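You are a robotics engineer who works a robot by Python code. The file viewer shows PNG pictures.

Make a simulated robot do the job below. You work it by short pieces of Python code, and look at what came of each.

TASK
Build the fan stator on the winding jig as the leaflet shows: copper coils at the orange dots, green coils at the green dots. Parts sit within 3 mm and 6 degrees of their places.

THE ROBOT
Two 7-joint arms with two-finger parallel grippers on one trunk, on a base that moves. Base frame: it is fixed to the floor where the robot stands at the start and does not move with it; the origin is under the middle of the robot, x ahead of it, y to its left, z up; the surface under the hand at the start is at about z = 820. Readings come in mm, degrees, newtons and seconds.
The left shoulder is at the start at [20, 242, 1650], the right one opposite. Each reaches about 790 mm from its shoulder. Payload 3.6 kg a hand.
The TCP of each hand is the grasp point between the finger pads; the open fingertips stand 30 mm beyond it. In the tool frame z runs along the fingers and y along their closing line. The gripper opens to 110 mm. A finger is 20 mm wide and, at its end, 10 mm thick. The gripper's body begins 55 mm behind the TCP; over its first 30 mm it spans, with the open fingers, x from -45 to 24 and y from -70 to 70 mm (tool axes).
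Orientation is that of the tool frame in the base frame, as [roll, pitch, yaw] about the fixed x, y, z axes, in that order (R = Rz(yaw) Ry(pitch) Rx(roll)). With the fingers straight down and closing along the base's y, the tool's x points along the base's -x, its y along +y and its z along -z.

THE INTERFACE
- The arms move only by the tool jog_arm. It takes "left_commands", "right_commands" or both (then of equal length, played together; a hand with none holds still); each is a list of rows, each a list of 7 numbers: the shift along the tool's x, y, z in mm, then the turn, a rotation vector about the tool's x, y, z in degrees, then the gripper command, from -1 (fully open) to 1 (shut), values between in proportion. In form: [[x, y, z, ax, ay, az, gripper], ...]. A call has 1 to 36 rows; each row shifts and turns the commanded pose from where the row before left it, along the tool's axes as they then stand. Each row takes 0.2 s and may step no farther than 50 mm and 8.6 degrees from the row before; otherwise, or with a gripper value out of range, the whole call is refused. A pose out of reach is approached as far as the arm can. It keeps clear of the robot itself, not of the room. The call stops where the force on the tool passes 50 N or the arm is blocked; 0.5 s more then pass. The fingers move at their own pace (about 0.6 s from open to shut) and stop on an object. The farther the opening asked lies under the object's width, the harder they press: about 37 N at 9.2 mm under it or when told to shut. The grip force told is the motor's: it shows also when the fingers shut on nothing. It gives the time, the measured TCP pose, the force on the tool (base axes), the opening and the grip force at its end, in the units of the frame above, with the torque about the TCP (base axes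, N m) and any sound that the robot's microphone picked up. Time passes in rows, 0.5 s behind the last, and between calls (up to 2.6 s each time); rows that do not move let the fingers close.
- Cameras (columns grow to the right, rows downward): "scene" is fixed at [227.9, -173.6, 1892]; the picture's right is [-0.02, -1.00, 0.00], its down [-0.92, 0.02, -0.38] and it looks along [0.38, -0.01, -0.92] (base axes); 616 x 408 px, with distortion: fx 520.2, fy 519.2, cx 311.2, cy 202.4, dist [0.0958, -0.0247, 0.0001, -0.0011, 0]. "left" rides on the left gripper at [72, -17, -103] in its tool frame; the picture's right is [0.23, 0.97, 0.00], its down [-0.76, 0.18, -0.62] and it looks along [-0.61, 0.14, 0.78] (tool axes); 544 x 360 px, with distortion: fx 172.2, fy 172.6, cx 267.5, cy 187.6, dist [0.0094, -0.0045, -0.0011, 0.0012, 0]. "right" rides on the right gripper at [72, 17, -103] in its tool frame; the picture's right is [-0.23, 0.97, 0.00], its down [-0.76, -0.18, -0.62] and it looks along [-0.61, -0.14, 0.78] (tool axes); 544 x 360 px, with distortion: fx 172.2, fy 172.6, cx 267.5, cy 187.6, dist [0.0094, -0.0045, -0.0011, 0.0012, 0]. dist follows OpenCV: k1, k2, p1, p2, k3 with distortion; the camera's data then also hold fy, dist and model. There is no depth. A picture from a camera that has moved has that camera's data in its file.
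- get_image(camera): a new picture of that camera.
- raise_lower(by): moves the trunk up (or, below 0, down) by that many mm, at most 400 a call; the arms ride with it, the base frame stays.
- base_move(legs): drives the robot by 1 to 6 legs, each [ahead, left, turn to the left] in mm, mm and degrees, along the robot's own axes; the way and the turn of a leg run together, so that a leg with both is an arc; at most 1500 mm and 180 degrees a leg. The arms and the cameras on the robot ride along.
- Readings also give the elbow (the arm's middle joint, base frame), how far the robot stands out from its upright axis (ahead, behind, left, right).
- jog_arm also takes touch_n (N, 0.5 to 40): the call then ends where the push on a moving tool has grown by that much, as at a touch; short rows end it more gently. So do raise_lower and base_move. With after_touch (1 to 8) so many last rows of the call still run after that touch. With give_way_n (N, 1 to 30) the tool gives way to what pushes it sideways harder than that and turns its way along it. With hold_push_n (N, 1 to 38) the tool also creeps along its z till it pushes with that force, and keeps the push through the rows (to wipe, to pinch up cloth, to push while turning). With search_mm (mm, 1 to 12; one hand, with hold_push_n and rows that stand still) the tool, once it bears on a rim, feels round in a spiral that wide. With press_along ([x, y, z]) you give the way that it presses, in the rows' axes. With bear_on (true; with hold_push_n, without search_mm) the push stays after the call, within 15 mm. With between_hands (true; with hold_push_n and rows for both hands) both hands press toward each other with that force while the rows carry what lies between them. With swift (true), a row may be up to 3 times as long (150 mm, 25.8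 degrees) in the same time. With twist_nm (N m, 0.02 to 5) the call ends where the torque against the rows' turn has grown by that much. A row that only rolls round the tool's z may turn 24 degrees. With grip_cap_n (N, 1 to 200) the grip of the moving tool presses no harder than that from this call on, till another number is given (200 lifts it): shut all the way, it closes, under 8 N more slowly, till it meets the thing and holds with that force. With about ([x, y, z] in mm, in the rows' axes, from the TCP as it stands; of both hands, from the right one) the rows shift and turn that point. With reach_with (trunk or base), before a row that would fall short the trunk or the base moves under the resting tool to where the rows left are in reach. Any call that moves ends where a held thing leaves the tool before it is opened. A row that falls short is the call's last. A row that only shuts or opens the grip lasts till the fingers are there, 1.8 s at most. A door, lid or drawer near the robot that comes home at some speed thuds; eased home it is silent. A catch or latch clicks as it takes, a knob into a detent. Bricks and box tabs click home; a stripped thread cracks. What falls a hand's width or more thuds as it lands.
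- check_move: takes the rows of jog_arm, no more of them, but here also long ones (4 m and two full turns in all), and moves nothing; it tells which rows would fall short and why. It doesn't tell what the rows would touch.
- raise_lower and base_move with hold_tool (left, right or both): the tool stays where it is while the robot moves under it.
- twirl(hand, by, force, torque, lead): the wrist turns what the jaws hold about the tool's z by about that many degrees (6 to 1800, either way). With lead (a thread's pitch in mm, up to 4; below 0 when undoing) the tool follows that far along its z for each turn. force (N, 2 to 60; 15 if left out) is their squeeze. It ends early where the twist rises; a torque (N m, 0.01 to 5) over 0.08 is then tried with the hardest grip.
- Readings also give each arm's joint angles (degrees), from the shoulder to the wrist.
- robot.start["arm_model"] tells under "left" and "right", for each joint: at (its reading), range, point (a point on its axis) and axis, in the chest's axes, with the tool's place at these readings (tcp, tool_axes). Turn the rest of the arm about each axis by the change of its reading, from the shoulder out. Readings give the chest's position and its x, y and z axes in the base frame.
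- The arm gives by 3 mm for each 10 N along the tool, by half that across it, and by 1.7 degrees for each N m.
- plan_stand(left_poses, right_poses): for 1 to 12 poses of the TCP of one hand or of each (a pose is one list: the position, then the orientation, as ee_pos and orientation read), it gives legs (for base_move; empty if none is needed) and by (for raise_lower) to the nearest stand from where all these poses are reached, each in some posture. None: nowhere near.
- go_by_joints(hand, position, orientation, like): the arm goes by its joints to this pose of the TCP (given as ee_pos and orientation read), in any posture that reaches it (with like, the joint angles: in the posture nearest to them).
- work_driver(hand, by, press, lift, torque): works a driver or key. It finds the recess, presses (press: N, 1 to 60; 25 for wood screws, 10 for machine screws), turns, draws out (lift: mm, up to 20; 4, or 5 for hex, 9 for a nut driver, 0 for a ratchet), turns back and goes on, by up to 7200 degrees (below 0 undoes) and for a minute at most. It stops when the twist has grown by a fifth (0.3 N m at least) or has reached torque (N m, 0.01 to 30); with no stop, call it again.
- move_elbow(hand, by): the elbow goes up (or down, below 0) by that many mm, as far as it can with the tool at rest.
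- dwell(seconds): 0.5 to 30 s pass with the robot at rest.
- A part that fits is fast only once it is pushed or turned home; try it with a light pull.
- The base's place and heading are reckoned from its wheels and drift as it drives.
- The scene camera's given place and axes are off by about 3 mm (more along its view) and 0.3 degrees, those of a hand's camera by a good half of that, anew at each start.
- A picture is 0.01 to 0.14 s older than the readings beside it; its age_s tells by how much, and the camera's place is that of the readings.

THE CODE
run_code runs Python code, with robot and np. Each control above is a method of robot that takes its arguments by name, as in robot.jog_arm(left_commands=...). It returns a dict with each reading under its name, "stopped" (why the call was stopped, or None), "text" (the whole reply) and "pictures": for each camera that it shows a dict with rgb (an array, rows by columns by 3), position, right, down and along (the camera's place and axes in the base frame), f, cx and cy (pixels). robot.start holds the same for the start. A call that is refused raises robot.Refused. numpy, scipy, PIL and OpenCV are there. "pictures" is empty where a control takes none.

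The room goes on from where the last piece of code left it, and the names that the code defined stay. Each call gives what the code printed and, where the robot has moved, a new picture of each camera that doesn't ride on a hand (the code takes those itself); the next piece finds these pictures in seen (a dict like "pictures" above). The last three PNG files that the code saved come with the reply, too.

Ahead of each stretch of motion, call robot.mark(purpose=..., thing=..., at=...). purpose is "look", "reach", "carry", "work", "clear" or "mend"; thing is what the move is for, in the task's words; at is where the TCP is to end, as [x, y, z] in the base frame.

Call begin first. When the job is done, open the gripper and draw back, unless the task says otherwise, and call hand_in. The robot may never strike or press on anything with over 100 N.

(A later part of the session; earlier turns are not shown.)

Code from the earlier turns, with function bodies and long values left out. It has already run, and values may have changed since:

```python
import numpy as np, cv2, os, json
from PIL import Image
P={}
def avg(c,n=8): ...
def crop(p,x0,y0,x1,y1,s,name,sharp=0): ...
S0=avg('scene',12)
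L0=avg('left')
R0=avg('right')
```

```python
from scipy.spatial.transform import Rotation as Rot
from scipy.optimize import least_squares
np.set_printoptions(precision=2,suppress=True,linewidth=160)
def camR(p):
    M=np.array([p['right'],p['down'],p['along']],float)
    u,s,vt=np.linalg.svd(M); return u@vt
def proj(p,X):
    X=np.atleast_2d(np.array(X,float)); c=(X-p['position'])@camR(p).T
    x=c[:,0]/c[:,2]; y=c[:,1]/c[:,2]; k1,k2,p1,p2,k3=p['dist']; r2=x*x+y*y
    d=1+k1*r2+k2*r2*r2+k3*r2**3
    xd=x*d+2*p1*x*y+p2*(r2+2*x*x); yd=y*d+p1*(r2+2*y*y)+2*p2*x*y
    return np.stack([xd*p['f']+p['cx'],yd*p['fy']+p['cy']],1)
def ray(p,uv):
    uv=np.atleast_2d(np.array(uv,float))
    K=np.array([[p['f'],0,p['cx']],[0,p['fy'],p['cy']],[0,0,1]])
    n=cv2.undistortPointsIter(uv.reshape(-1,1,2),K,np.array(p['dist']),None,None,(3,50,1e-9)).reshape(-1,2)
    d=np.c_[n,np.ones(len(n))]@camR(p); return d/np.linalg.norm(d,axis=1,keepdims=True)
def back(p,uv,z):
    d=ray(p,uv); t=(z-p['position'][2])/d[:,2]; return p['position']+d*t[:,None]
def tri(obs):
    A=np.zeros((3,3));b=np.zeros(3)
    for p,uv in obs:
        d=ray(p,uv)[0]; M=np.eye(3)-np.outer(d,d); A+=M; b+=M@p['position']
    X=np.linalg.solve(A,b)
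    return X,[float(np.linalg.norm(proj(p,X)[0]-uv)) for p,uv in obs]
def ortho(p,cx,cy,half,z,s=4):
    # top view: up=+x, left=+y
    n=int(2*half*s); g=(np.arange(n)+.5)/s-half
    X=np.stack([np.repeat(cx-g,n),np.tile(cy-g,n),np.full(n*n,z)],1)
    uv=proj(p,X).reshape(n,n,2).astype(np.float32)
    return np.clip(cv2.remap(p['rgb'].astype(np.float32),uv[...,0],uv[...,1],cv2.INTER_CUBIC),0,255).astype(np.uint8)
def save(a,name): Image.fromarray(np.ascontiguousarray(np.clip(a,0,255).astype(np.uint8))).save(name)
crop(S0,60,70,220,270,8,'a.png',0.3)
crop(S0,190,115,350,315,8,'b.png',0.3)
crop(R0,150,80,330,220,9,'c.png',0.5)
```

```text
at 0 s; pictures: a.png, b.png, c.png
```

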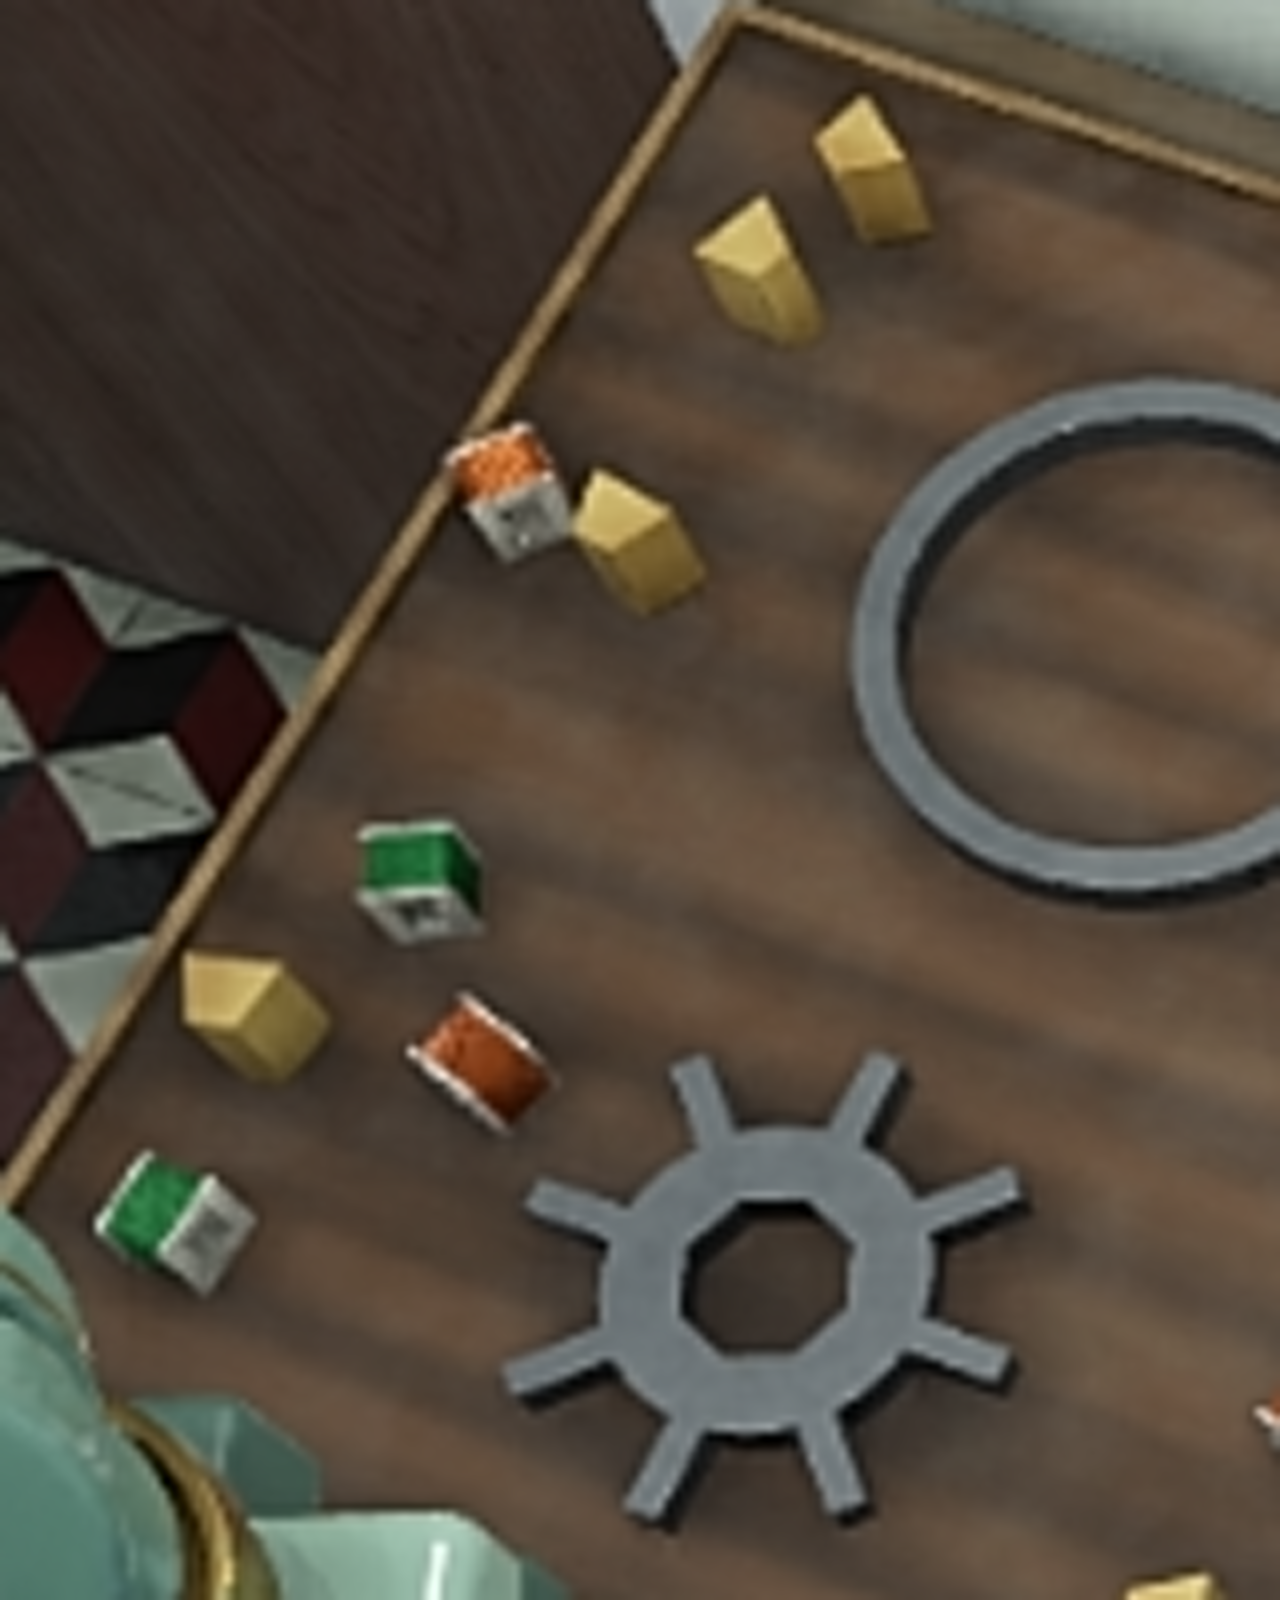

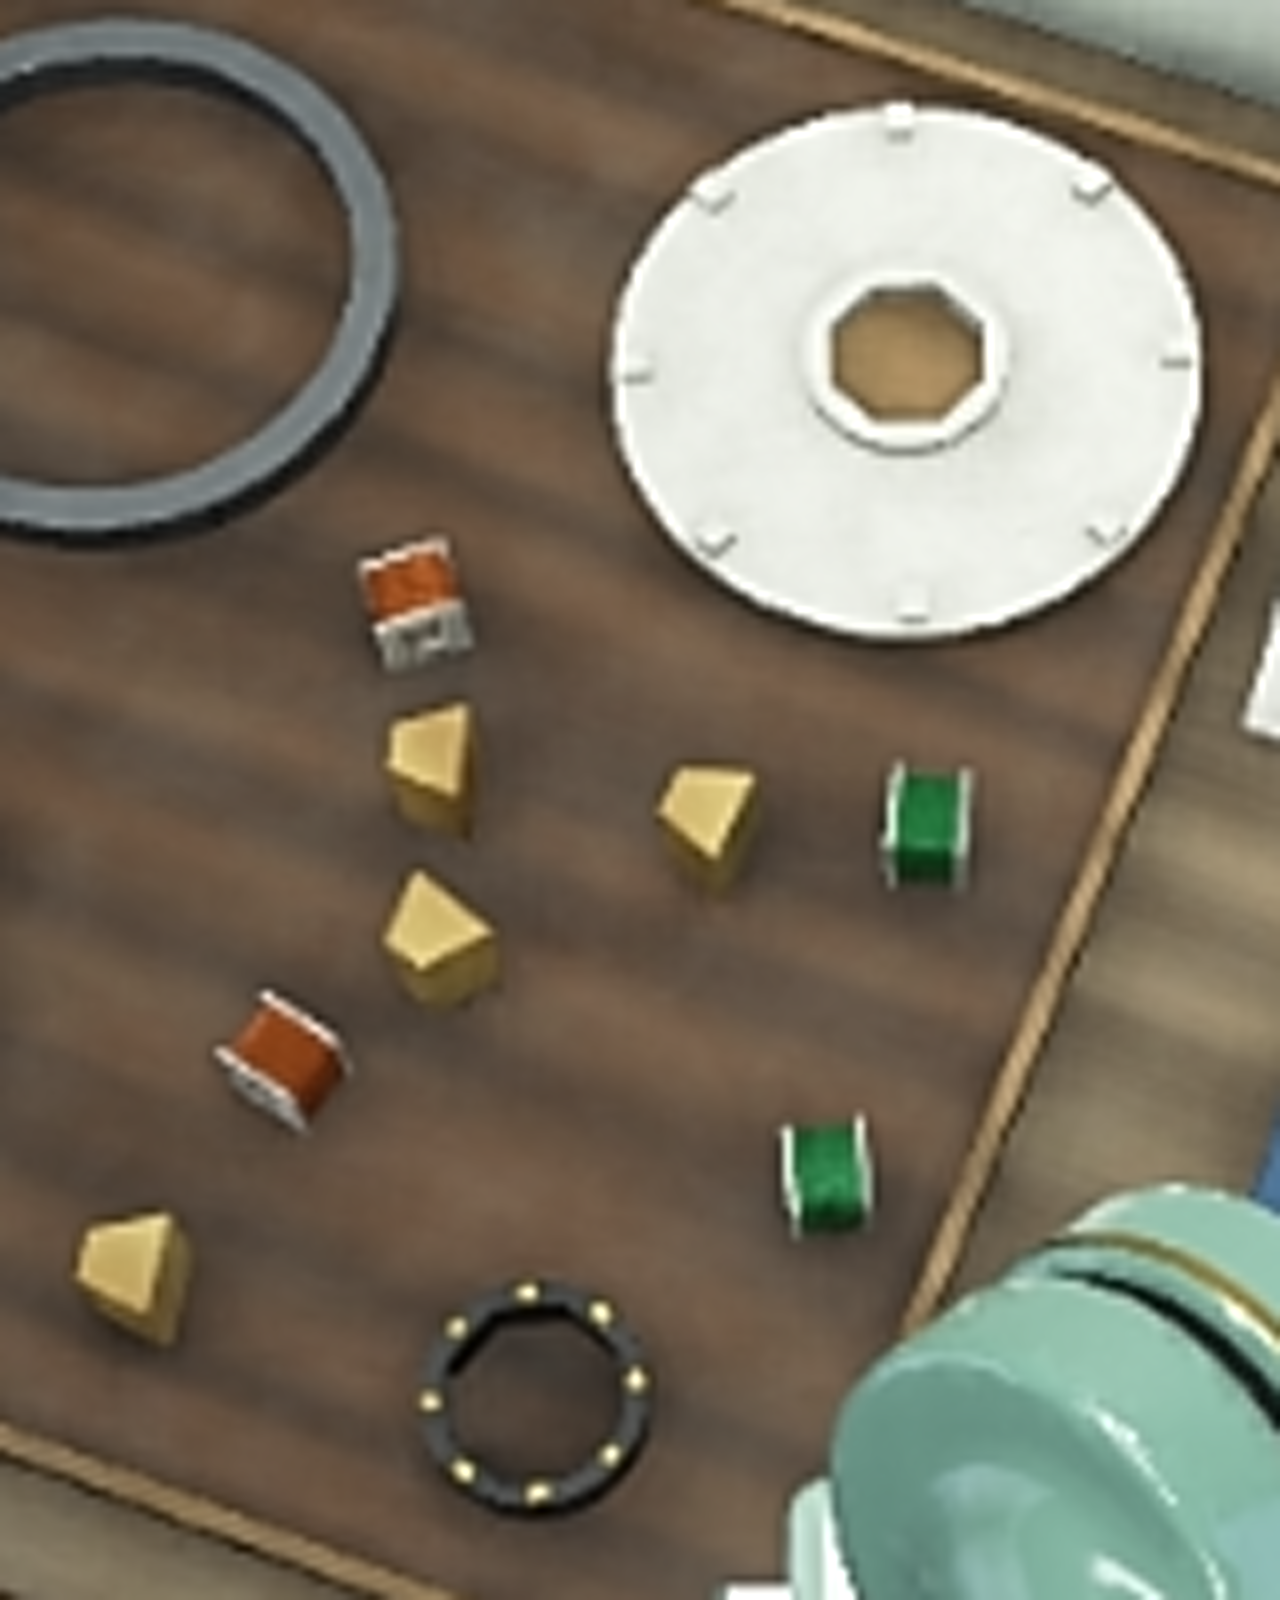

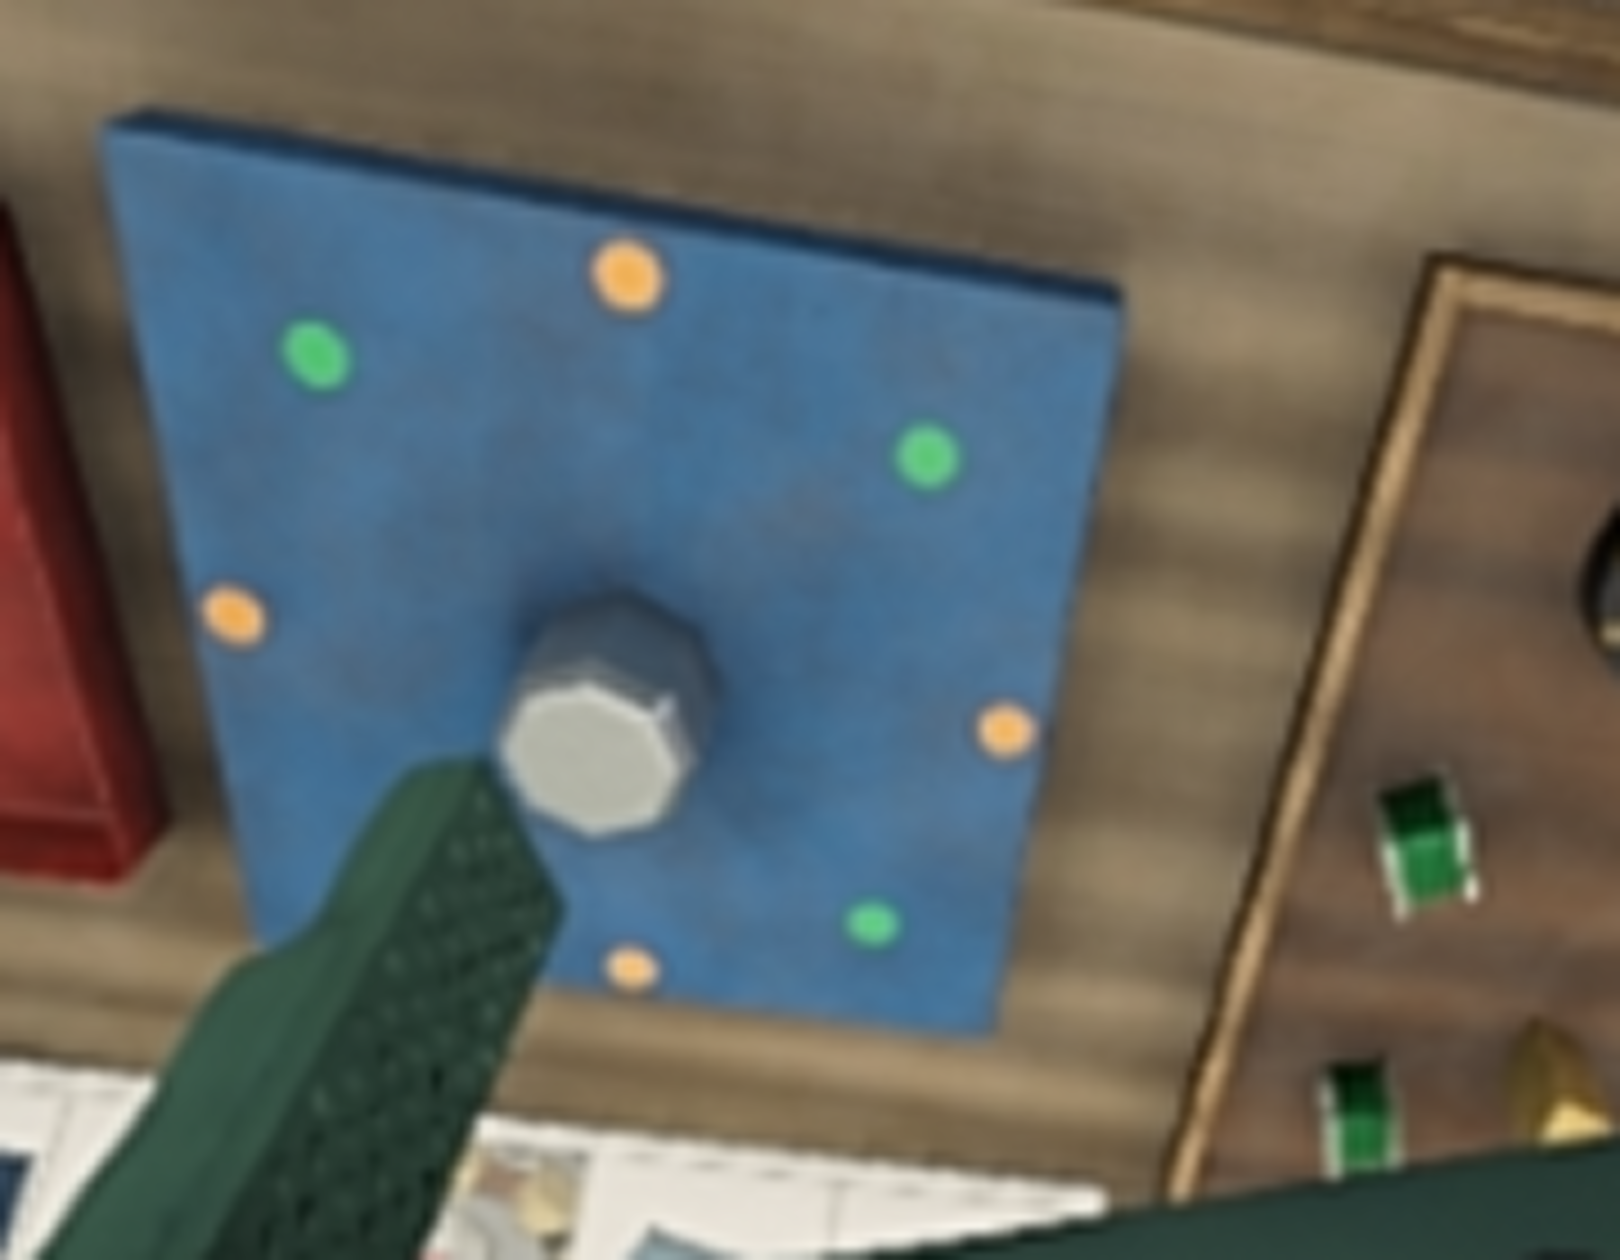

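```python
def blob(p,u,v,r=5):
    a=p['rgb'].astype(float); u0,v0=int(round(u)),int(round(v))
    ys,xs=np.mgrid[v0-r:v0+r+1,u0-r:u0+r+1]
    ok=(ys>=0)&(xs>=0)&(ys<a.shape[0])&(xs<a.shape[1]); ys=ys[ok];xs=xs[ok]
    w=a[ys,xs]; rr=np.hypot(xs-u,ys-v)
    bg=np.median(w[rr>r-1],0); fg=w[rr<1.3].mean(0)
    lum=np.array([.299,.587,.114])
    t=((w-bg)@(fg-bg))/((fg-bg)@(fg-bg)); t=np.clip((t-.25)/.5,0,1)*(rr<r)
    return np.array([(xs*t).sum(),(ys*t).sum()])/t.sum()
f3=lambda x,y:(np.array([x,y])+.5)/3-.5
# dots: far-left green, far orange, far-right green, right orange, near-right green, near orange, near-left green, left orange
dS={'gFL':(1099,793),'oF':(1203,791),'gFR':(1286,863),'oR':(1297,971),'gNR':(1228,1053)}
dR={'gFL':(741,547),'oF':(660,563),'oR':(528,445),'gNR':(555,358),'oN':(659,331),'gNL':(759,392),'oL':(785,484)}
dL={'gFL':(268,329),'oF':(165,307),'gFR':(51,214),'oN':(160,28),'gNL':(282,156),'oL':(318,275)}
OB={}
for nm,p,d,r in(('S',S0,dS,6),('R',R0,dR,6),('L',L0,dL,7)):
    for k,v in d.items(): OB.setdefault(k,{})[nm]=blob(p,*f3(*v),r=r)
PP={'S':S0,'R':R0,'L':L0}
for k,o in OB.items():
    print(k,tri([(PP[n],uv) for n,uv in o.items()]),list(o), {n:back(PP[n],uv,835)[0][:2] for n,uv in o.items()})
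```

```text
gFL (array([ 523.02, -292.06,  849.06]), [1.4497120659184732, 0.25624332488202717, 1.6578488352422671]) ['S', 'R', 'L'] {'S': array([ 523.99, -294.33]), 'R': array([ 532.06, -296.13]), 'L': array([ 533.35, -305.05])}
oF (array([ 523.47, -363.05,  851.2 ]), [2.0596763795439488, 0.15276032951073645, 2.082838654177055]) ['S', 'R', 'L'] {'S': array([ 523.83, -366.96]), 'R': array([ 535.08, -371.34]), 'L': array([ 535.27, -380.34])}
gFR (array([ 473.07, -415.15,  847.44]), [1.7819932806451528, 2.143663129564486]) ['S', 'L'] {'S': array([ 472.37, -418.31]), 'L': array([ 481.13, -430.1 ])}
oR (array([ 400.29, -414.81,  845.73]), [1.2310853230560068, 1.2115313226057594]) ['S', 'R'] {'S': array([ 399.89, -418.1 ]), 'R': array([ 406.07, -421.26])}
gNR (array([ 349.98, -364.33,  844.6 ]), [1.393979956936238, 1.52924664864029]) ['S', 'R'] {'S': array([ 348.61, -366.61]), 'R': array([ 354.31, -368.89])}
oN (array([ 353.71, -291.57,  847.83]), [0.9542565974216793, 1.0746201949736938]) ['R', 'L'] {'R': array([ 354.57, -295.16]), 'L': array([ 356.19, -303.63])}
gNL (array([ 404.37, -241.7 ,  847.26]), [0.9256460480341021, 0.9673507749145123]) ['R', 'L'] {'R': array([ 406.71, -243.26]), 'L': array([ 408.4 , -252.02])}
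oL (array([ 475.66, -242.05,  847.34]), [0.8485235451729614, 0.8643184810834337]) ['R', 'L'] {'R': array([ 480.32, -243.47]), 'L': array([ 481.94, -252.82])}
at 0 s; pictures: none, as the robot has not moved
```

```python
def grid(img,cx,cy,half,s,step=50,col=(255,255,0)):
    img=img.copy(); n=img.shape[0]
    for x in np.arange(np.ceil((cx-half)/step)*step,cx+half,step):
        r=int((cx+half-x)*s); 
        for y in np.arange(np.ceil((cy-half)/step)*step,cy+half,step):
            c=int((cy+half-y)*s); cv2.drawMarker(img,(c,r),col,cv2.MARKER_CROSS,7,1)
        cv2.putText(img,str(int(x)),(2,r+4),0,.45,col,1)
    for y in np.arange(np.ceil((cy-half)/step)*step,cy+half,step):
        c=int((cy+half-y)*s); cv2.putText(img,str(int(y)),(c-14,14),0,.45,col,1)
    return img
save(grid(ortho(S0,600,-60,650,835,1.3),600,-60,650,1.3,50),'a.png')
print(tri([(R0,f3(931,326)),(L0,f3(478,188))]))
print(tri([(R0,f3(824,341)),(L0,f3(360,146))]),tri([(R0,f3(822,336)),(L0,f3(374,143))]))
print(tri([(R0,f3(925,522)),(L0,f3(464,386)),(S0,f3(880,783))]))
print(tri([(R0,f3(1293,533)),(L0,f3(790,523)),(S0,f3(468,690))]))
print(tri([(R0,f3(648,491)),(L0,f3(101,186)),(S0,f3(1168,905))]))
help(robot.plan_stand)
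```

```text
(array([ 394.21, -124.38,  834.57]), [1.5714523738545396, 1.47846776810656])
(array([ 386.24, -193.11,  841.55]), [1.9896628638721081, 2.023258820285462]) (array([ 385.9 , -193.93,  825.97]), [1.2532062337776113, 1.2743945357313053])
(array([ 528.63, -142.99,  859.16]), [1.431024749560941, 1.986223821548327, 0.7618194910188798])
(array([606.94, 143.31, 851.49]), [1.403556047015287, 0.640909829005234, 1.768999424266427])
(array([ 436.67, -327.08,  887.4 ]), [0.6147185916655854, 1.4353817365319088, 1.403100057207828])
Help on function call in module __main__:

call(**given)
at 0 s; pictures: a.png
```

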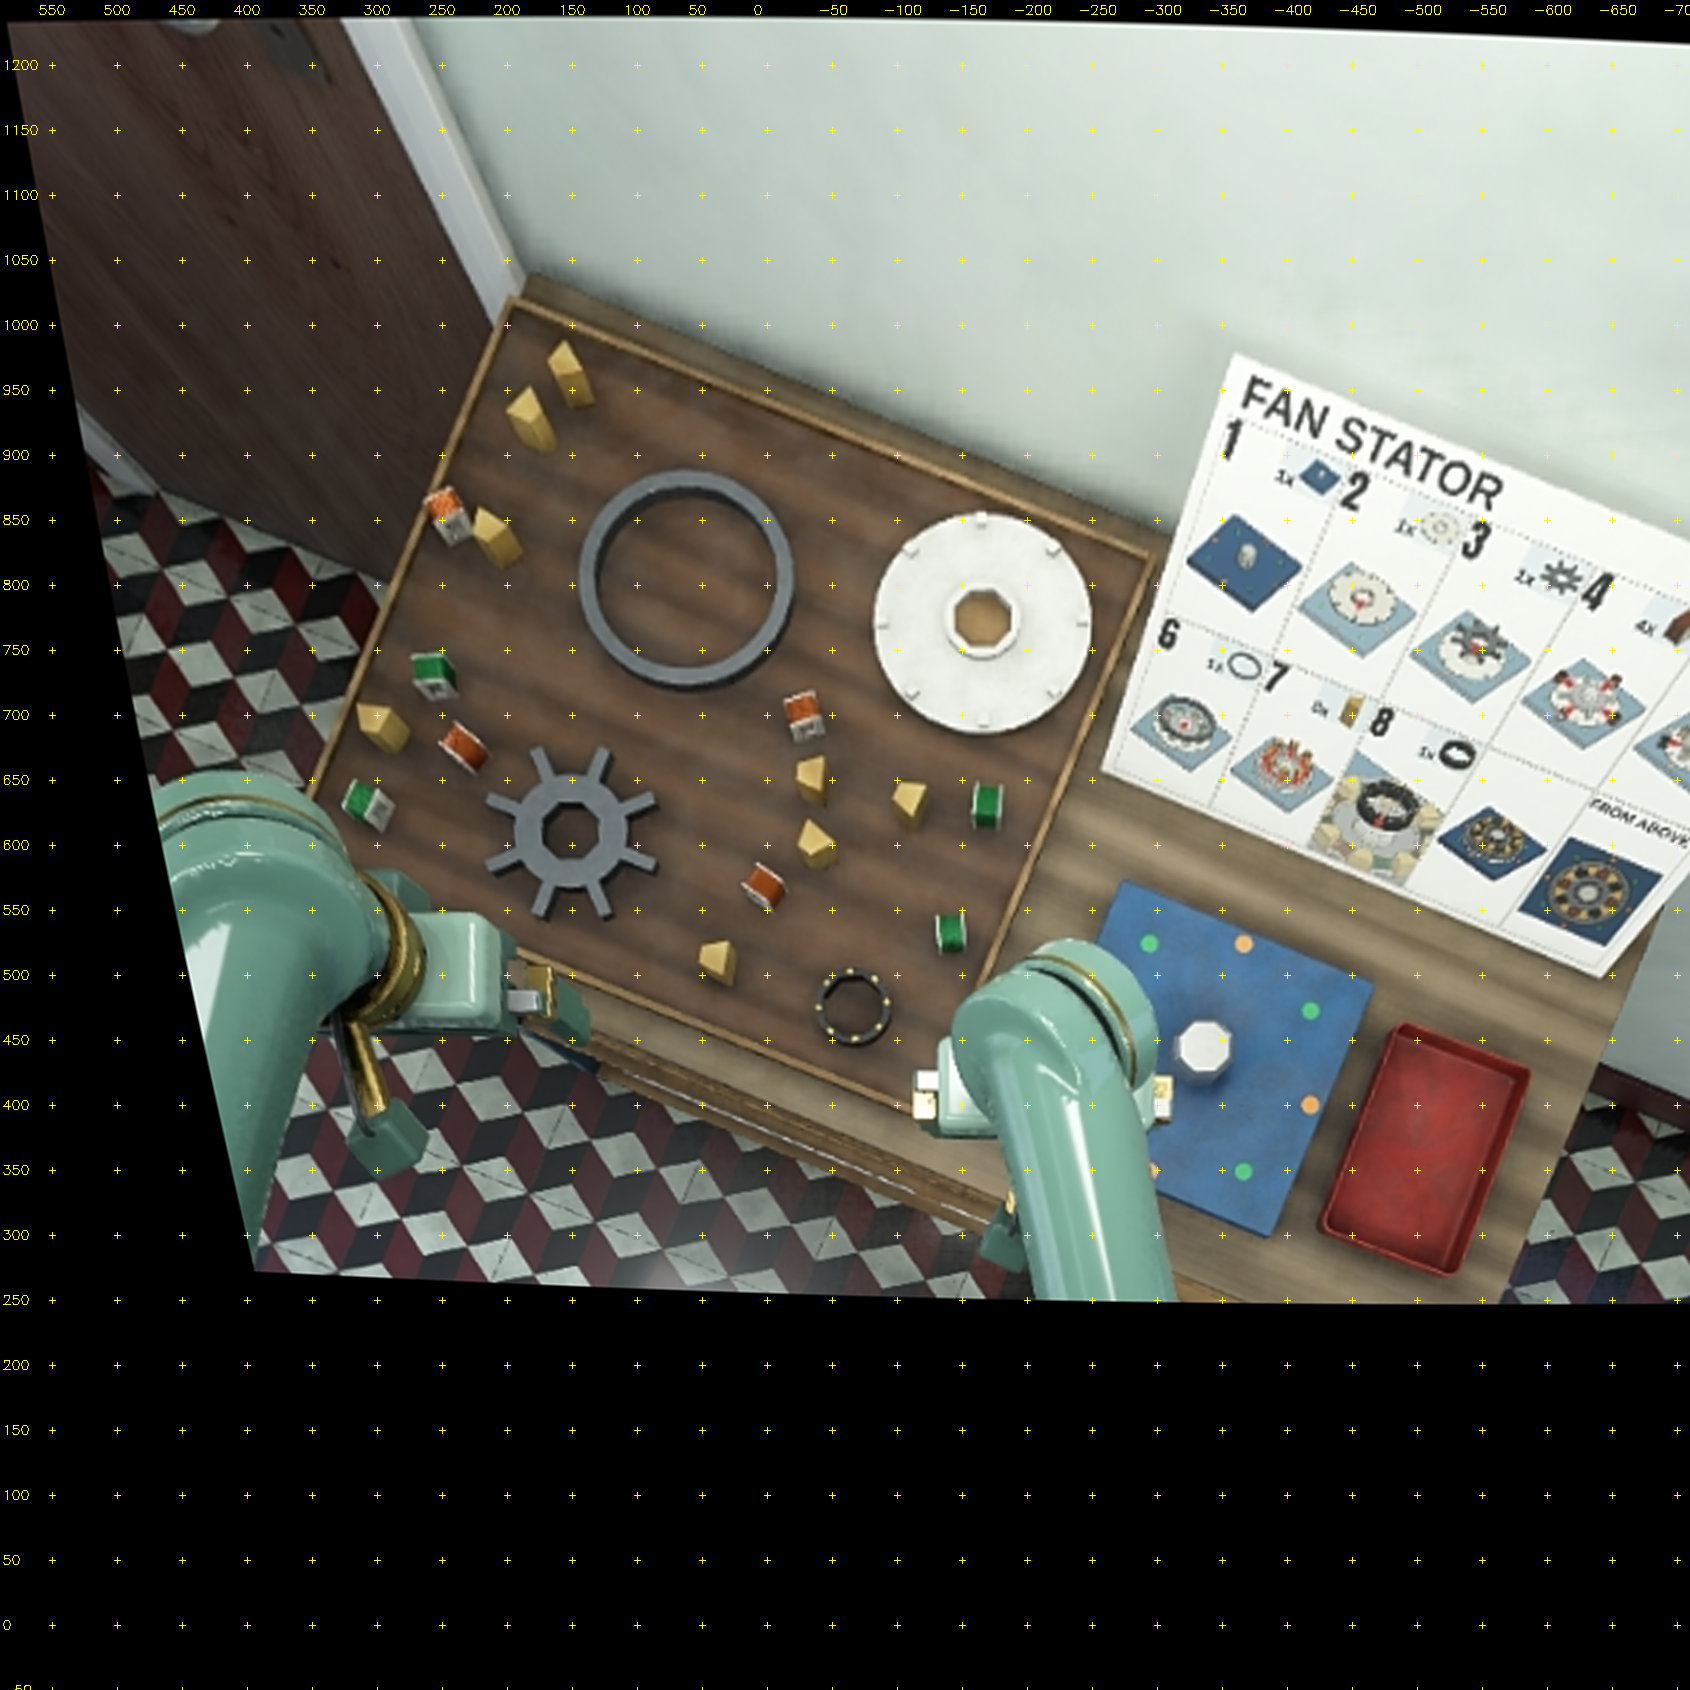

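```python
def pose(x,y,z,yaw=0): return [x,y,z,180,0,180+yaw]
def ps(l=None,r=None):
    kw={}
    if l: kw['left_poses']=l
    if r: kw['right_poses']=r
    try:
        o=robot.plan_stand(**kw); print(o['text'])
    except robot.Refused as e: print('ref',e)
J=pose(438,-328,885,-22)
ps(r=[J]); ps(r=[J,pose(770,-165,870,-22)]); ps(l=[pose(945,145,885,-22)]); ps(l=[J,pose(945,145,885,-22)])
ps(l=[J,pose(945,145,885,-22),pose(625,300,880,-22),pose(770,-165,870,-22)])
ps(l=[J,pose(945,145,885,-22),pose(625,300,880,-22)],r=[J,pose(770,-165,870,-22)])
ps(r=[J,pose(945,145,885,-22),pose(625,300,880,-22),pose(770,-165,870,-22)])
print(robot.check_move(right_commands=[[-400,40,210,0,0,0,-1]])['text'])
print(robot.start['text'])
```

```text
legs: []
by: -400.0
legs: [[225.0, 150.0, 0.0]]
by: -500.0
legs: [[225.0, 225.0, 0.0], [0.0, 0.0, -60.0]]
by: -600.0
legs: [[150.0, 75.0, 0.0], [0.0, 0.0, -60.0]]
by: -600.0
legs: [[150.0, 75.0, 0.0], [0.0, 0.0, -60.0]]
by: -600.0
legs: None
by: None
legs: [[225.0, 225.0, 0.0], [0.0, 0.0, 30.0]]
by: -700.0
right hand would fall short: row 1 (row 1: the arm is stretched; short by 352.0 mm and 0.0 degrees; the last pose is in reach with the trunk moved by -750.0 mm; with reach_with the robot looks for a place from which the rows are in reach)
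time: 0.0
left_ee_pos: [396.7, 109.6, 1176.8]
left_orientation: [180.0, 0.0, -180.0]
left_wrist_force: [0.5, -0.1, -0.1]
left_wrist_torque: [0.02, 0.01, 0.0]
left_finger_gap: 110.0
left_grasp_force: 0.0
left_joint angles: [14.0, -5.7, -17.7, 82.7, 40.5, -121.1, 59.9]
left_elbow: [120.0, 200.8, 1355.8]
right_ee_pos: [359.0, -201.4, 1086.8]
right_orientation: [-179.9, 0.0, 179.9]
right_wrist_force: [0.9, -0.5, -0.6]
right_wrist_torque: [0.04, 0.02, 0.01]
right_finger_gap: 109.9
right_grasp_force: 0.1
right_joint angles: [6.1, 2.9, -11.6, 77.1, 34.6, -99.3, 41.2]
right_elbow: [80.5, -249.3, 1341.8]
trunk travel left (down, up): [-763.0, 0.0]
robot x, y, heading: [-3.1, 1.2, -0.1]
stands out: [455.0, 285.0, 300.0, 307.0]
chest position: [0.2, -0.7, 1649.1]
chest axes: [[1.0, 0.0, 0.0007], [0.0, 1.0, 0.0], [-0.0007, 0.0, 1.0]]
at 0 s; pictures: scene
```

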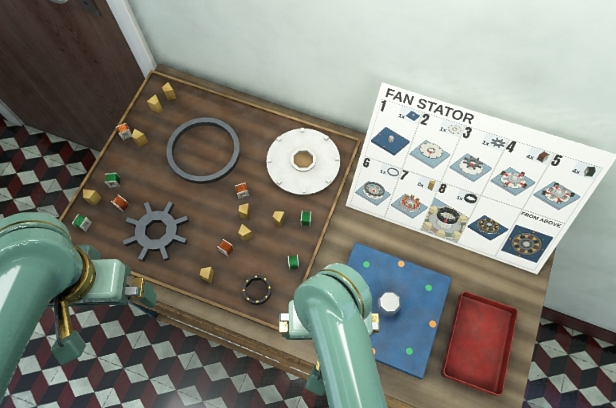

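```python
import re
def Rof(o): return Rot.from_euler('xyz',o,degrees=True).as_matrix()
st=robot.start
def chk(hand,pos,ori,s=None):
    s=s or st
    R=Rof(s[hand+'_orientation']); d=R.T@(np.array(pos)-s[hand+'_ee_pos'])
    rv=Rot.from_matrix(R.T@Rof(ori)).as_rotvec(degrees=True)
    return robot.check_move(**{hand+'_commands':[[*map(float,d),*map(float,rv),-1]]})['text']
for x in range(400,960,40):
    print(x,chk('right',[x,-242,880],[180,0,180])[30:260])
```

```text
400 ow 1 (row 1: the arm is stretched; short by 101.0 mm and 0.0 degrees; the last pose is in reach with the trunk moved by -200.0 mm; with reach_with the robot looks for a place from which the rows are in reach)
440 ow 1 (row 1: the arm is stretched; short by 120.0 mm and 0.0 degrees; the last pose is in reach with the trunk moved by -250.0 mm; with reach_with the robot looks for a place from which the rows are in reach)
480 ow 1 (row 1: the arm is stretched; short by 142.0 mm and 0.0 degrees; the last pose is in reach with the trunk moved by -250.0 mm; with reach_with the robot looks for a place from which the rows are in reach)
520 ow 1 (row 1: the arm is stretched; short by 166.0 mm and 0.0 degrees; the last pose is in reach with the trunk moved by -300.0 mm; with reach_with the robot looks for a place from which the rows are in reach)
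560 ow 1 (row 1: the arm is stretched; short by 192.0 mm and 0.0 degrees; the last pose is in reach with the trunk moved by -400.0 mm; with reach_with the robot looks for a place from which the rows are in reach)
600 ow 1 (row 1: the arm is stretched; short by 221.0 mm and 0.0 degrees; the last pose is in reach with the trunk moved by -450.0 mm; with reach_with the robot looks for a place from which the rows are in reach)
640 ow 1 (row 1: the arm is stretched; short by 251.0 mm and 0.0 degrees; the last pose is in reach with the trunk moved by -500.0 mm; with reach_with the robot looks for a place from which the rows are in reach)
680 ow 1 (row 1: the arm is stretched; short by 282.0 mm and 0.0 degrees; the last pose is in reach with the trunk moved by -600.0 mm; with reach_with the robot looks for a place from which the rows are in reach)
720 ow 1 (row 1: the arm is stretched; short by 315.0 mm and 0.0 degrees; the last pose is in reach with the trunk moved by -600.0 mm; with reach_with the robot looks for a place from which the rows are in reach)
760 ow 1 (row 1: the arm is stretched; short by 350.0 mm and 0.0 degrees; the last pose is in reach with the trunk moved by -700.0 mm; with reach_with the robot looks for a place from which the rows are in reach)
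800 ow 1 (row 1: the arm is stretched; short by 385.0 mm and 0.0 degrees; no clear posture reaches the last pose from here; it does with the base 300.0 mm ahead and 0.0 to the left and the trunk moved by -300.0; with reach_with the ro
840 ow 1 (row 1: the arm is stretched; short by 419.0 mm and 0.0 degrees; no clear posture reaches the last pose from here; it does with the base 450.0 mm ahead and 0.0 to the left and the trunk moved by -300.0; with reach_with the ro
880 ow 1 (row 1: the arm is stretched; short by 455.0 mm and 0.0 degrees; no clear posture reaches the last pose from here; it does with the base 450.0 mm ahead and 0.0 to the left and the trunk moved by -300.0; with reach_with the ro
920 ow 1 (row 1: the arm is stretched; short by 491.0 mm and 0.0 degrees; no clear posture reaches the last pose from here; it does with the base 450.0 mm ahead and 0.0 to the left and the trunk moved by -300.0; with reach_with the ro
at 0 s; pictures: scene
```

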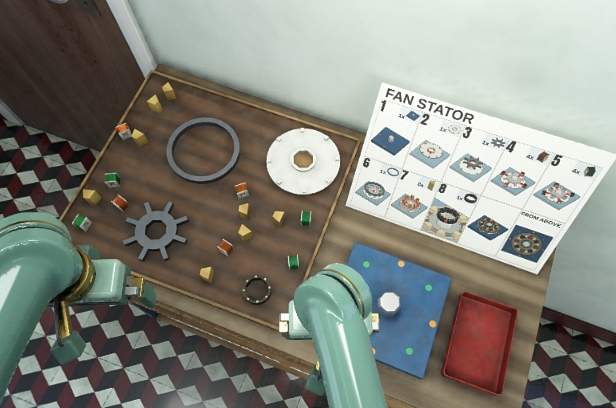

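```python
for z in (100,200,300,400,500):
    print(z,back(L0,[f3(690,2),f3(760,33),f3(830,42),f3(880,35),f3(925,15)],z)[:,:2].round().tolist(),back(R0,[f3(740,10),f3(790,42),f3(850,44),f3(920,22),f3(985,2)],z)[:,:2].round().tolist())
def ortho2(p,cx,cy,half,z,s): return grid(ortho(p,cx,cy,half,z,s),cx,cy,half,s,50)
save(np.hstack([ortho2(L0,450,-50,550,828,.8),ortho2(R0,450,-50,550,828,.8)]),'a.png')
crop(L0,130,0,360,180,7,'b.png',.3)
```

```text
100 [[193.0, -123.0], [201.0, -11.0], [186.0, 101.0], [160.0, 177.0], [123.0, 239.0]] [[114.0, -238.0], [163.0, -175.0], [185.0, -89.0], [186.0, 15.0], [187.0, 108.0]]
200 [[204.0, -105.0], [212.0, -2.0], [198.0, 100.0], [174.0, 170.0], [140.0, 227.0]] [[130.0, -233.0], [174.0, -176.0], [195.0, -97.0], [195.0, -3.0], [196.0, 81.0]]
300 [[215.0, -87.0], [222.0, 7.0], [209.0, 99.0], [188.0, 163.0], [157.0, 214.0]] [[146.0, -228.0], [185.0, -177.0], [204.0, -106.0], [205.0, -21.0], [206.0, 54.0]]
400 [[226.0, -69.0], [233.0, 15.0], [221.0, 99.0], [202.0, 155.0], [174.0, 201.0]] [[162.0, -223.0], [197.0, -178.0], [213.0, -115.0], [214.0, -40.0], [215.0, 28.0]]
500 [[237.0, -51.0], [243.0, 24.0], [233.0, 98.0], [216.0, 148.0], [191.0, 189.0]] [[178.0, -218.0], [208.0, -178.0], [222.0, -124.0], [223.0, -58.0], [224.0, 1.0]]
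at 0 s; pictures: a.png, b.png
```

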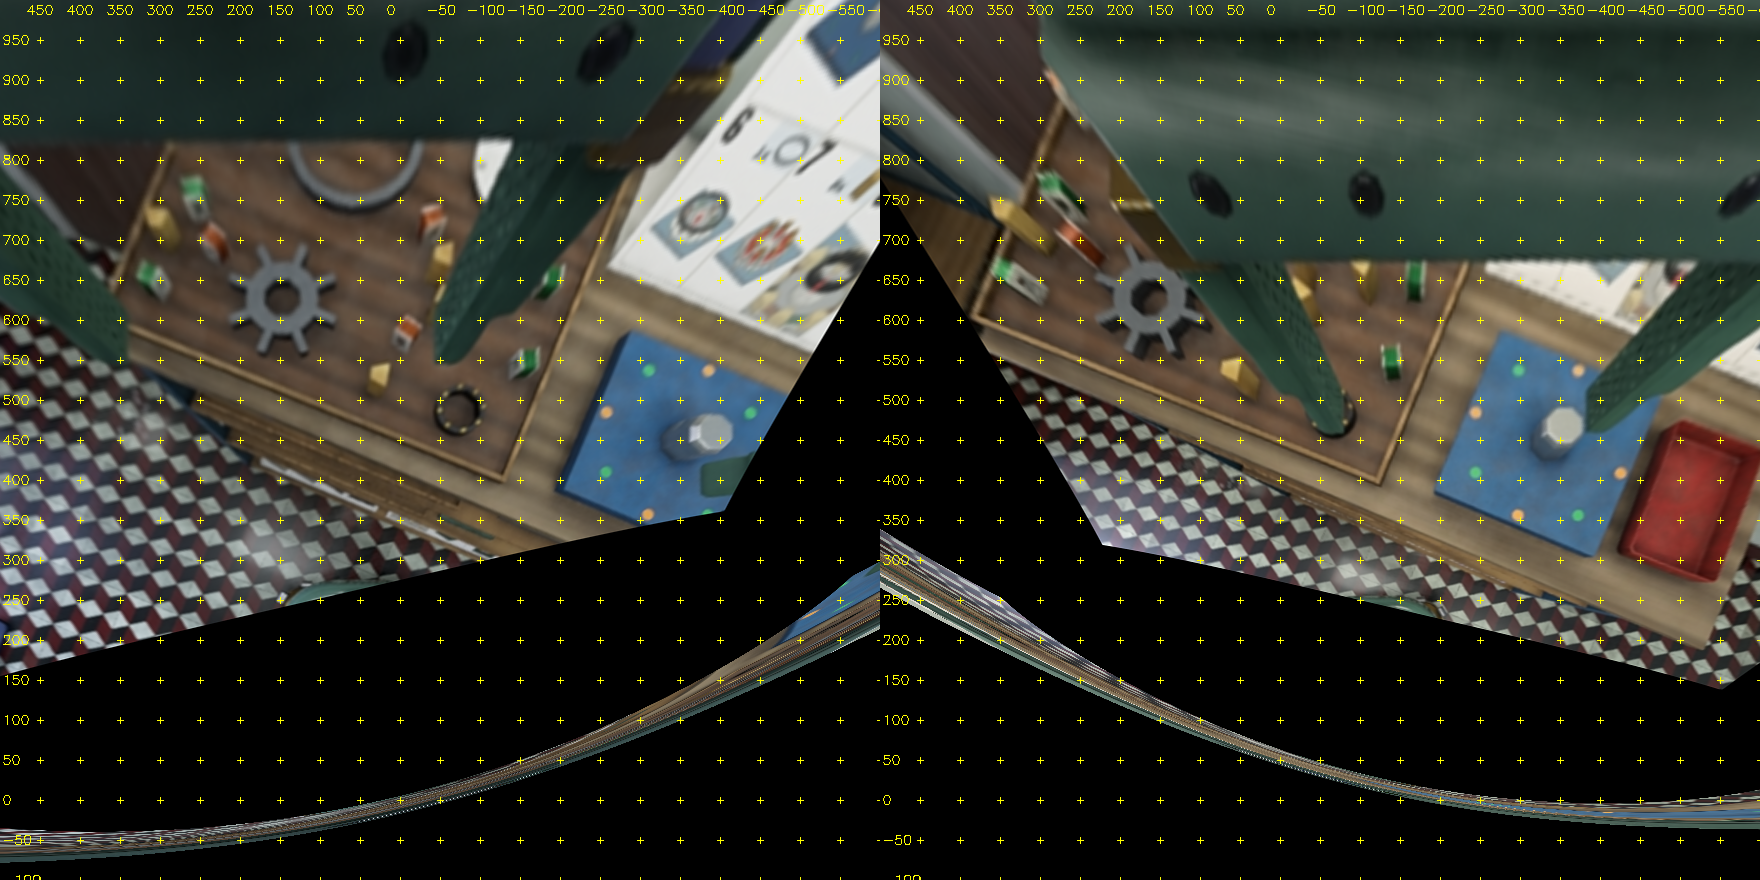

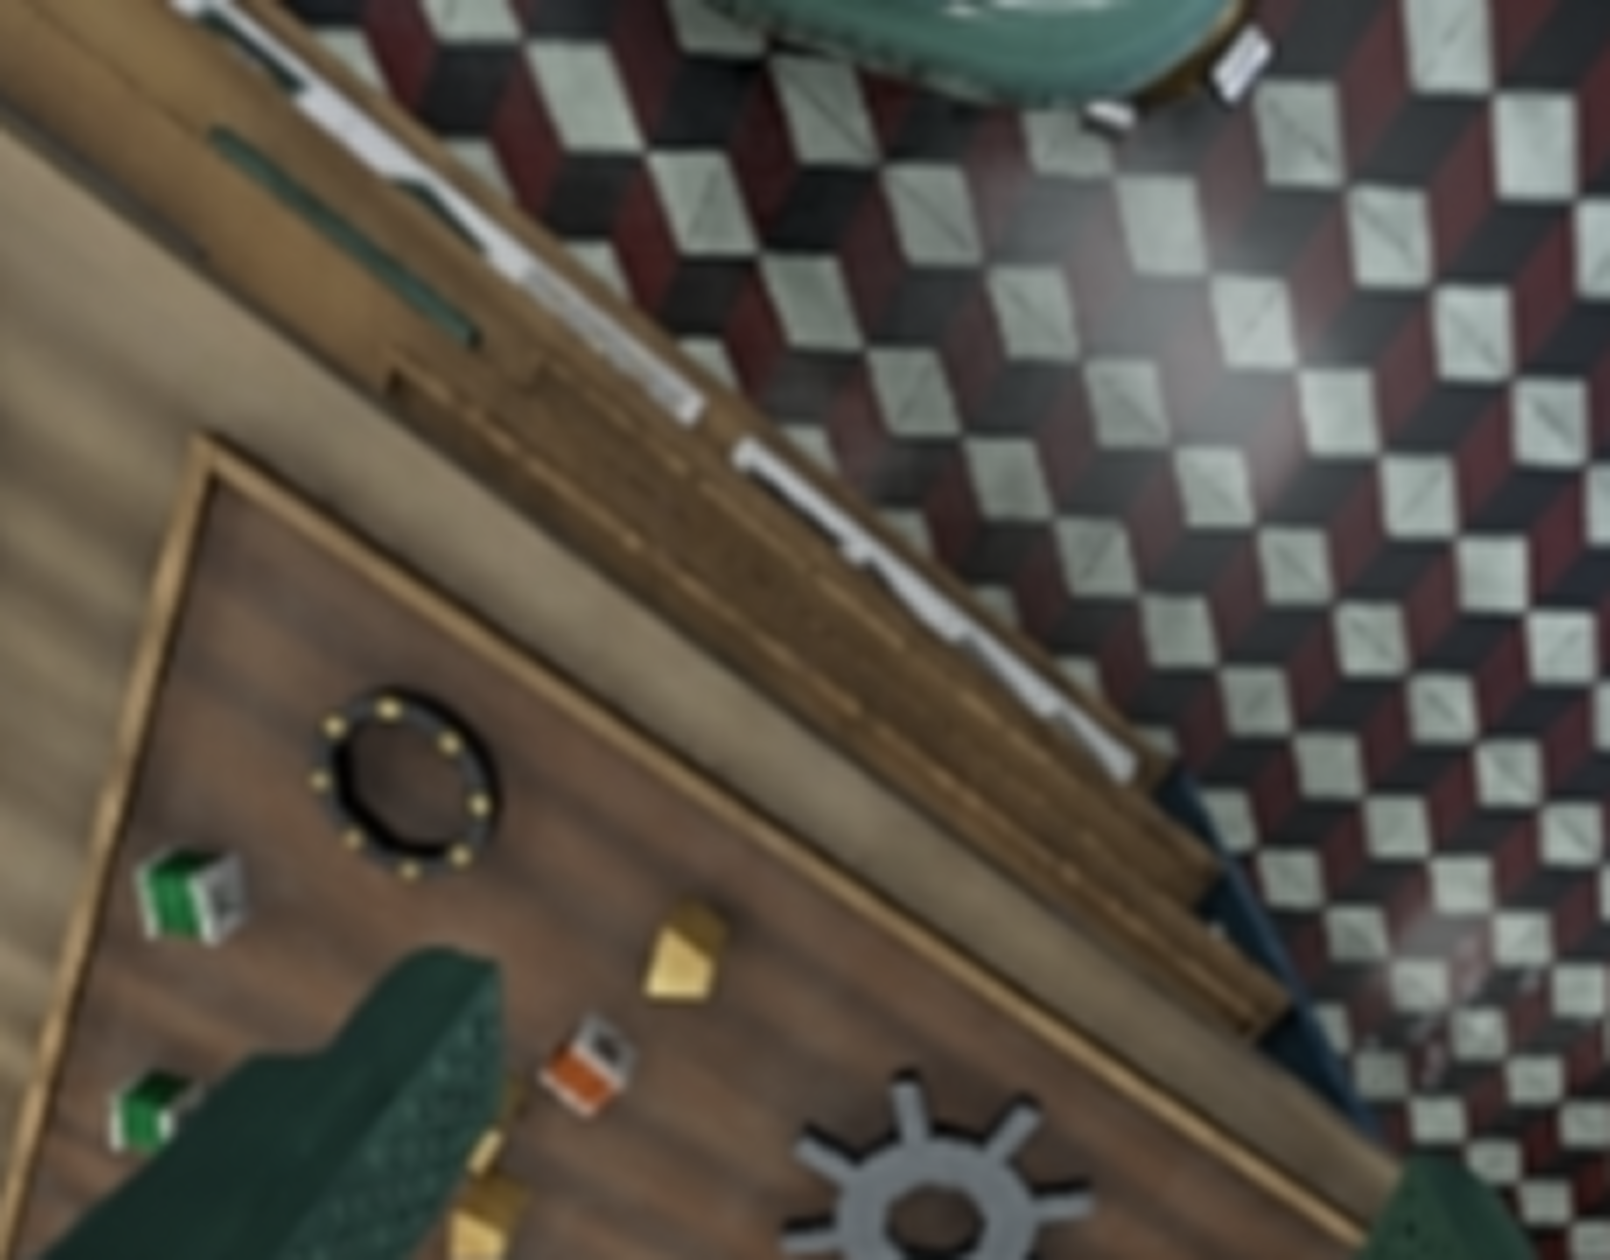

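```python
TH=np.radians(-22.5); UU=np.array([np.cos(TH),np.sin(TH),0]); VV=np.array([-np.sin(TH),np.cos(TH),0])
uv_=lambda X:np.array([np.dot(X[:2],UU[:2]),np.dot(X[:2],VV[:2])]+list(X[2:]))
for nm,o in dict(TL=[(S0,f3(1146,249)),(L0,f3(125,795))],BL=[(S0,f3(1038,617)),(L0,f3(376,482))],BR=[(S0,f3(1611,821)),(R0,f3(377,586))],TR=[(S0,f3(1849,465)),(R0,f3(221,973))]).items():
    X,e=tri(o); print(nm,X,uv_(X),e)
for nm,px,z in [('tray FL',(457,213),838),('tray FR',(1081,419),838),('table back L',(472,194),826),('table back',(800,303),826),('table back',(1090,398),826),('skirt top',(1640,925),100),('skirt',(1840,990),100),('skirt bot',(1630,957),0),('skirt bot',(1840,1025),0),('door bot',(300,452),0),('door bot',(100,380),0)]:
    X=back(S0,f3(*px),z)[0]; print(nm,X,uv_(X))
print(uv_(back(R0,f3(130,110),826)[0]),uv_(back(R0,f3(1630,410),826)[0]),uv_(back(R0,f3(900,262),826)[0]))
AM=robot.start['arm_model']
def fk(hand,q):
    m=AM[hand]; R=np.eye(3); t=np.zeros(3); pts=[];axs=[]
    for i in range(7):
        a=np.array(m['axis'][i]);a=a/np.linalg.norm(a); p=np.array(m['point'][i])
        pts.append(R@p+t); axs.append(R@a)
        Ri=Rot.from_rotvec(a*np.radians(q[i]-m['at'][i])).as_matrix()
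        t=t+R@(p-Ri@p); R=R@Ri
    return R@np.array(m['tcp'])+t, R@np.array(m['tool_axes']).T, np.array(pts), np.array(axs)
print(fk('left',[0]*7)[:3])
```

```text
TL [ 798.01 -314.11 1088.44] [ 857.47   15.18 1088.44] [0.8338578484299114, 0.7306585900623894]
BL [ 659.59 -256.52  837.97] [707.55  15.43 837.97] [1.6222940049697039, 1.3471180892225136]
BR [ 504.02 -645.81  823.11] [ 712.79 -403.77  823.11] [1.234043494765217, 0.996234825963486]
TR [ 641.72 -701.07 1082.14] [ 861.16 -402.13 1082.14] [0.6669091233005419, 0.5788157103533453]
tray FL [1017.15  193.67  838.  ] [865.61 568.17 838.  ]
tray FR [ 819.92 -298.5   838.  ] [871.74  37.99 838.  ]
table back L [1044.7   187.35  826.  ] [893.48 572.88 826.  ]
table back [936.94 -80.66 826.  ] [896.49 284.03 826.  ]
table back [ 845.16 -307.97  826.  ] [898.68  38.9  826.  ]
skirt top [ 567.37 -975.1   100.  ] [ 897.33 -683.76  100.  ]
skirt [  495.46 -1173.66   100.  ] [ 906.89 -894.71  100.  ]
skirt bot [  549.01 -1000.66     0.  ] [ 890.15 -714.4     0.  ]
skirt bot [  471.25 -1219.38     0.  ] [ 902.02 -946.22    0.  ]
door bot [1257.82  659.     -0.  ] [ 909.88 1090.18   -0.  ]
door bot [1371.76  935.69    0.  ] [ 909.27 1389.42    0.  ]
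[ 376.37 -416.61  826.  ] [382.99 559.61 826.  ] [378.83   7.25 826.  ]
(array([  19.66,  241.76, -789.8 ]), array([[-1.,  0.,  0.],
       [-0.,  1.,  0.],
       [-0.,  0., -1.]]), array([[  19.5 ,  173.7 ,    0.3 ],
       [  19.48,  241.8 ,    0.2 ],
       [  19.49,  241.81,  -93.35],
       [  48.72,  241.76, -311.73],
       [  19.58,  241.76, -403.97],
       [  19.63,  241.78, -599.8 ],
       [  19.61,  241.74, -654.8 ]]))
at 0 s; pictures: none, as the robot has not moved
```

```python
def show(r,full=False):
    global st
    st=r
    if full: print(r['text']); return
    print('t',r['time'],'stop',r['stopped'],'| L',r['left_ee_pos'],r['left_orientation'],'F',r['left_wrist_force'],'gap',r['left_finger_gap'],r['left_grasp_force'],'| R',r['right_ee_pos'],r['right_orientation'],'F',r['right_wrist_force'],'gap',r['right_finger_gap'],r['right_grasp_force'])
robot.mark(purpose='reach',thing='white plate (step 2)',at=[770,-165,870])
r=robot.raise_lower(by=-170,hold_tool='right'); show(r,True)
if not r['stopped']:
    r=robot.raise_lower(by=-330,hold_tool='both'); show(r,True)
L1=avg('left');R1=avg('right')
save(cv2.resize(L1['rgb'],None,fx=2.5,fy=2.5,interpolation=cv2.INTER_CUBIC),'a.png');save(cv2.resize(R1['rgb'],None,fx=2.5,fy=2.5,interpolation=cv2.INTER_CUBIC),'b.png')
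```

```text
time: 1.9
left_ee_pos: [396.7, 110.2, 1083.6]
left_orientation: [180.0, -0.1, -180.0]
left_wrist_force: [-0.3, -0.3, 0.3]
left_wrist_torque: [-0.02, 0.01, 0.03]
left_finger_gap: 110.0
left_grasp_force: 0.0
left_joint angles: [14.0, -5.7, -17.7, 83.0, 40.5, -121.3, 60.1]
left_elbow: [121.9, 204.5, 1260.1]
right_ee_pos: [359.1, -201.6, 1087.1]
right_orientation: [-179.9, 0.0, 179.9]
right_wrist_force: [-0.3, 0.6, -0.9]
right_wrist_torque: [0.05, 0.0, -0.02]
right_finger_gap: 109.9
right_grasp_force: 0.1
right_joint angles: [4.1, -3.4, -4.0, 97.3, 41.8, -126.7, 48.5]
right_elbow: [70.6, -219.2, 1248.5]
right hand out of reach, approached as far as the arm can: row 1
trunk travel left (down, up): [-671.0, 92.0]
robot x, y, heading: [-3.1, 1.2, -0.1]
stands out: [455.0, 285.0, 300.0, 298.0]
chest position: [1.9, -1.2, 1556.4]
chest axes: [[1.0, 0.0, -0.0024], [0.0, 1.0, 0.0], [0.0024, 0.0, 1.0]]
time: 2.8
left_ee_pos: [395.8, 109.6, 1084.6]
left_orientation: [180.0, 0.0, -180.0]
left_wrist_force: [-0.3, -0.8, 0.6]
left_wrist_torque: [-0.01, 0.0, -0.03]
left_finger_gap: 110.0
left_grasp_force: 0.0
left_joint angles: [13.9, -6.2, -17.2, 84.1, 40.9, -123.0, 60.6]
left_elbow: [121.5, 197.1, 1257.0]
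left hand out of reach, approached as far as the arm can: row 1
right_ee_pos: [359.1, -201.3, 1086.9]
right_orientation: [-179.9, 0.0, 179.9]
right_wrist_force: [0.6, 0.0, 0.2]
right_wrist_torque: [0.0, 0.01, 0.01]
right_finger_gap: 109.9
right_grasp_force: 0.1
right_joint angles: [4.2, -4.1, -3.5, 98.1, 42.1, -128.4, 48.9]
right_elbow: [72.3, -219.0, 1242.0]
trunk travel left (down, up): [-663.0, 100.0]
robot x, y, heading: [-3.1, 1.2, -0.1]
stands out: [455.0, 285.0, 301.0, 299.0]
chest position: [1.9, -0.3, 1552.1]
chest axes: [[1.0, 0.0, -0.0025], [0.0, 1.0, 0.0], [0.0025, 0.0, 1.0]]
at 3 s; pictures: scene, a.png, b.png
```

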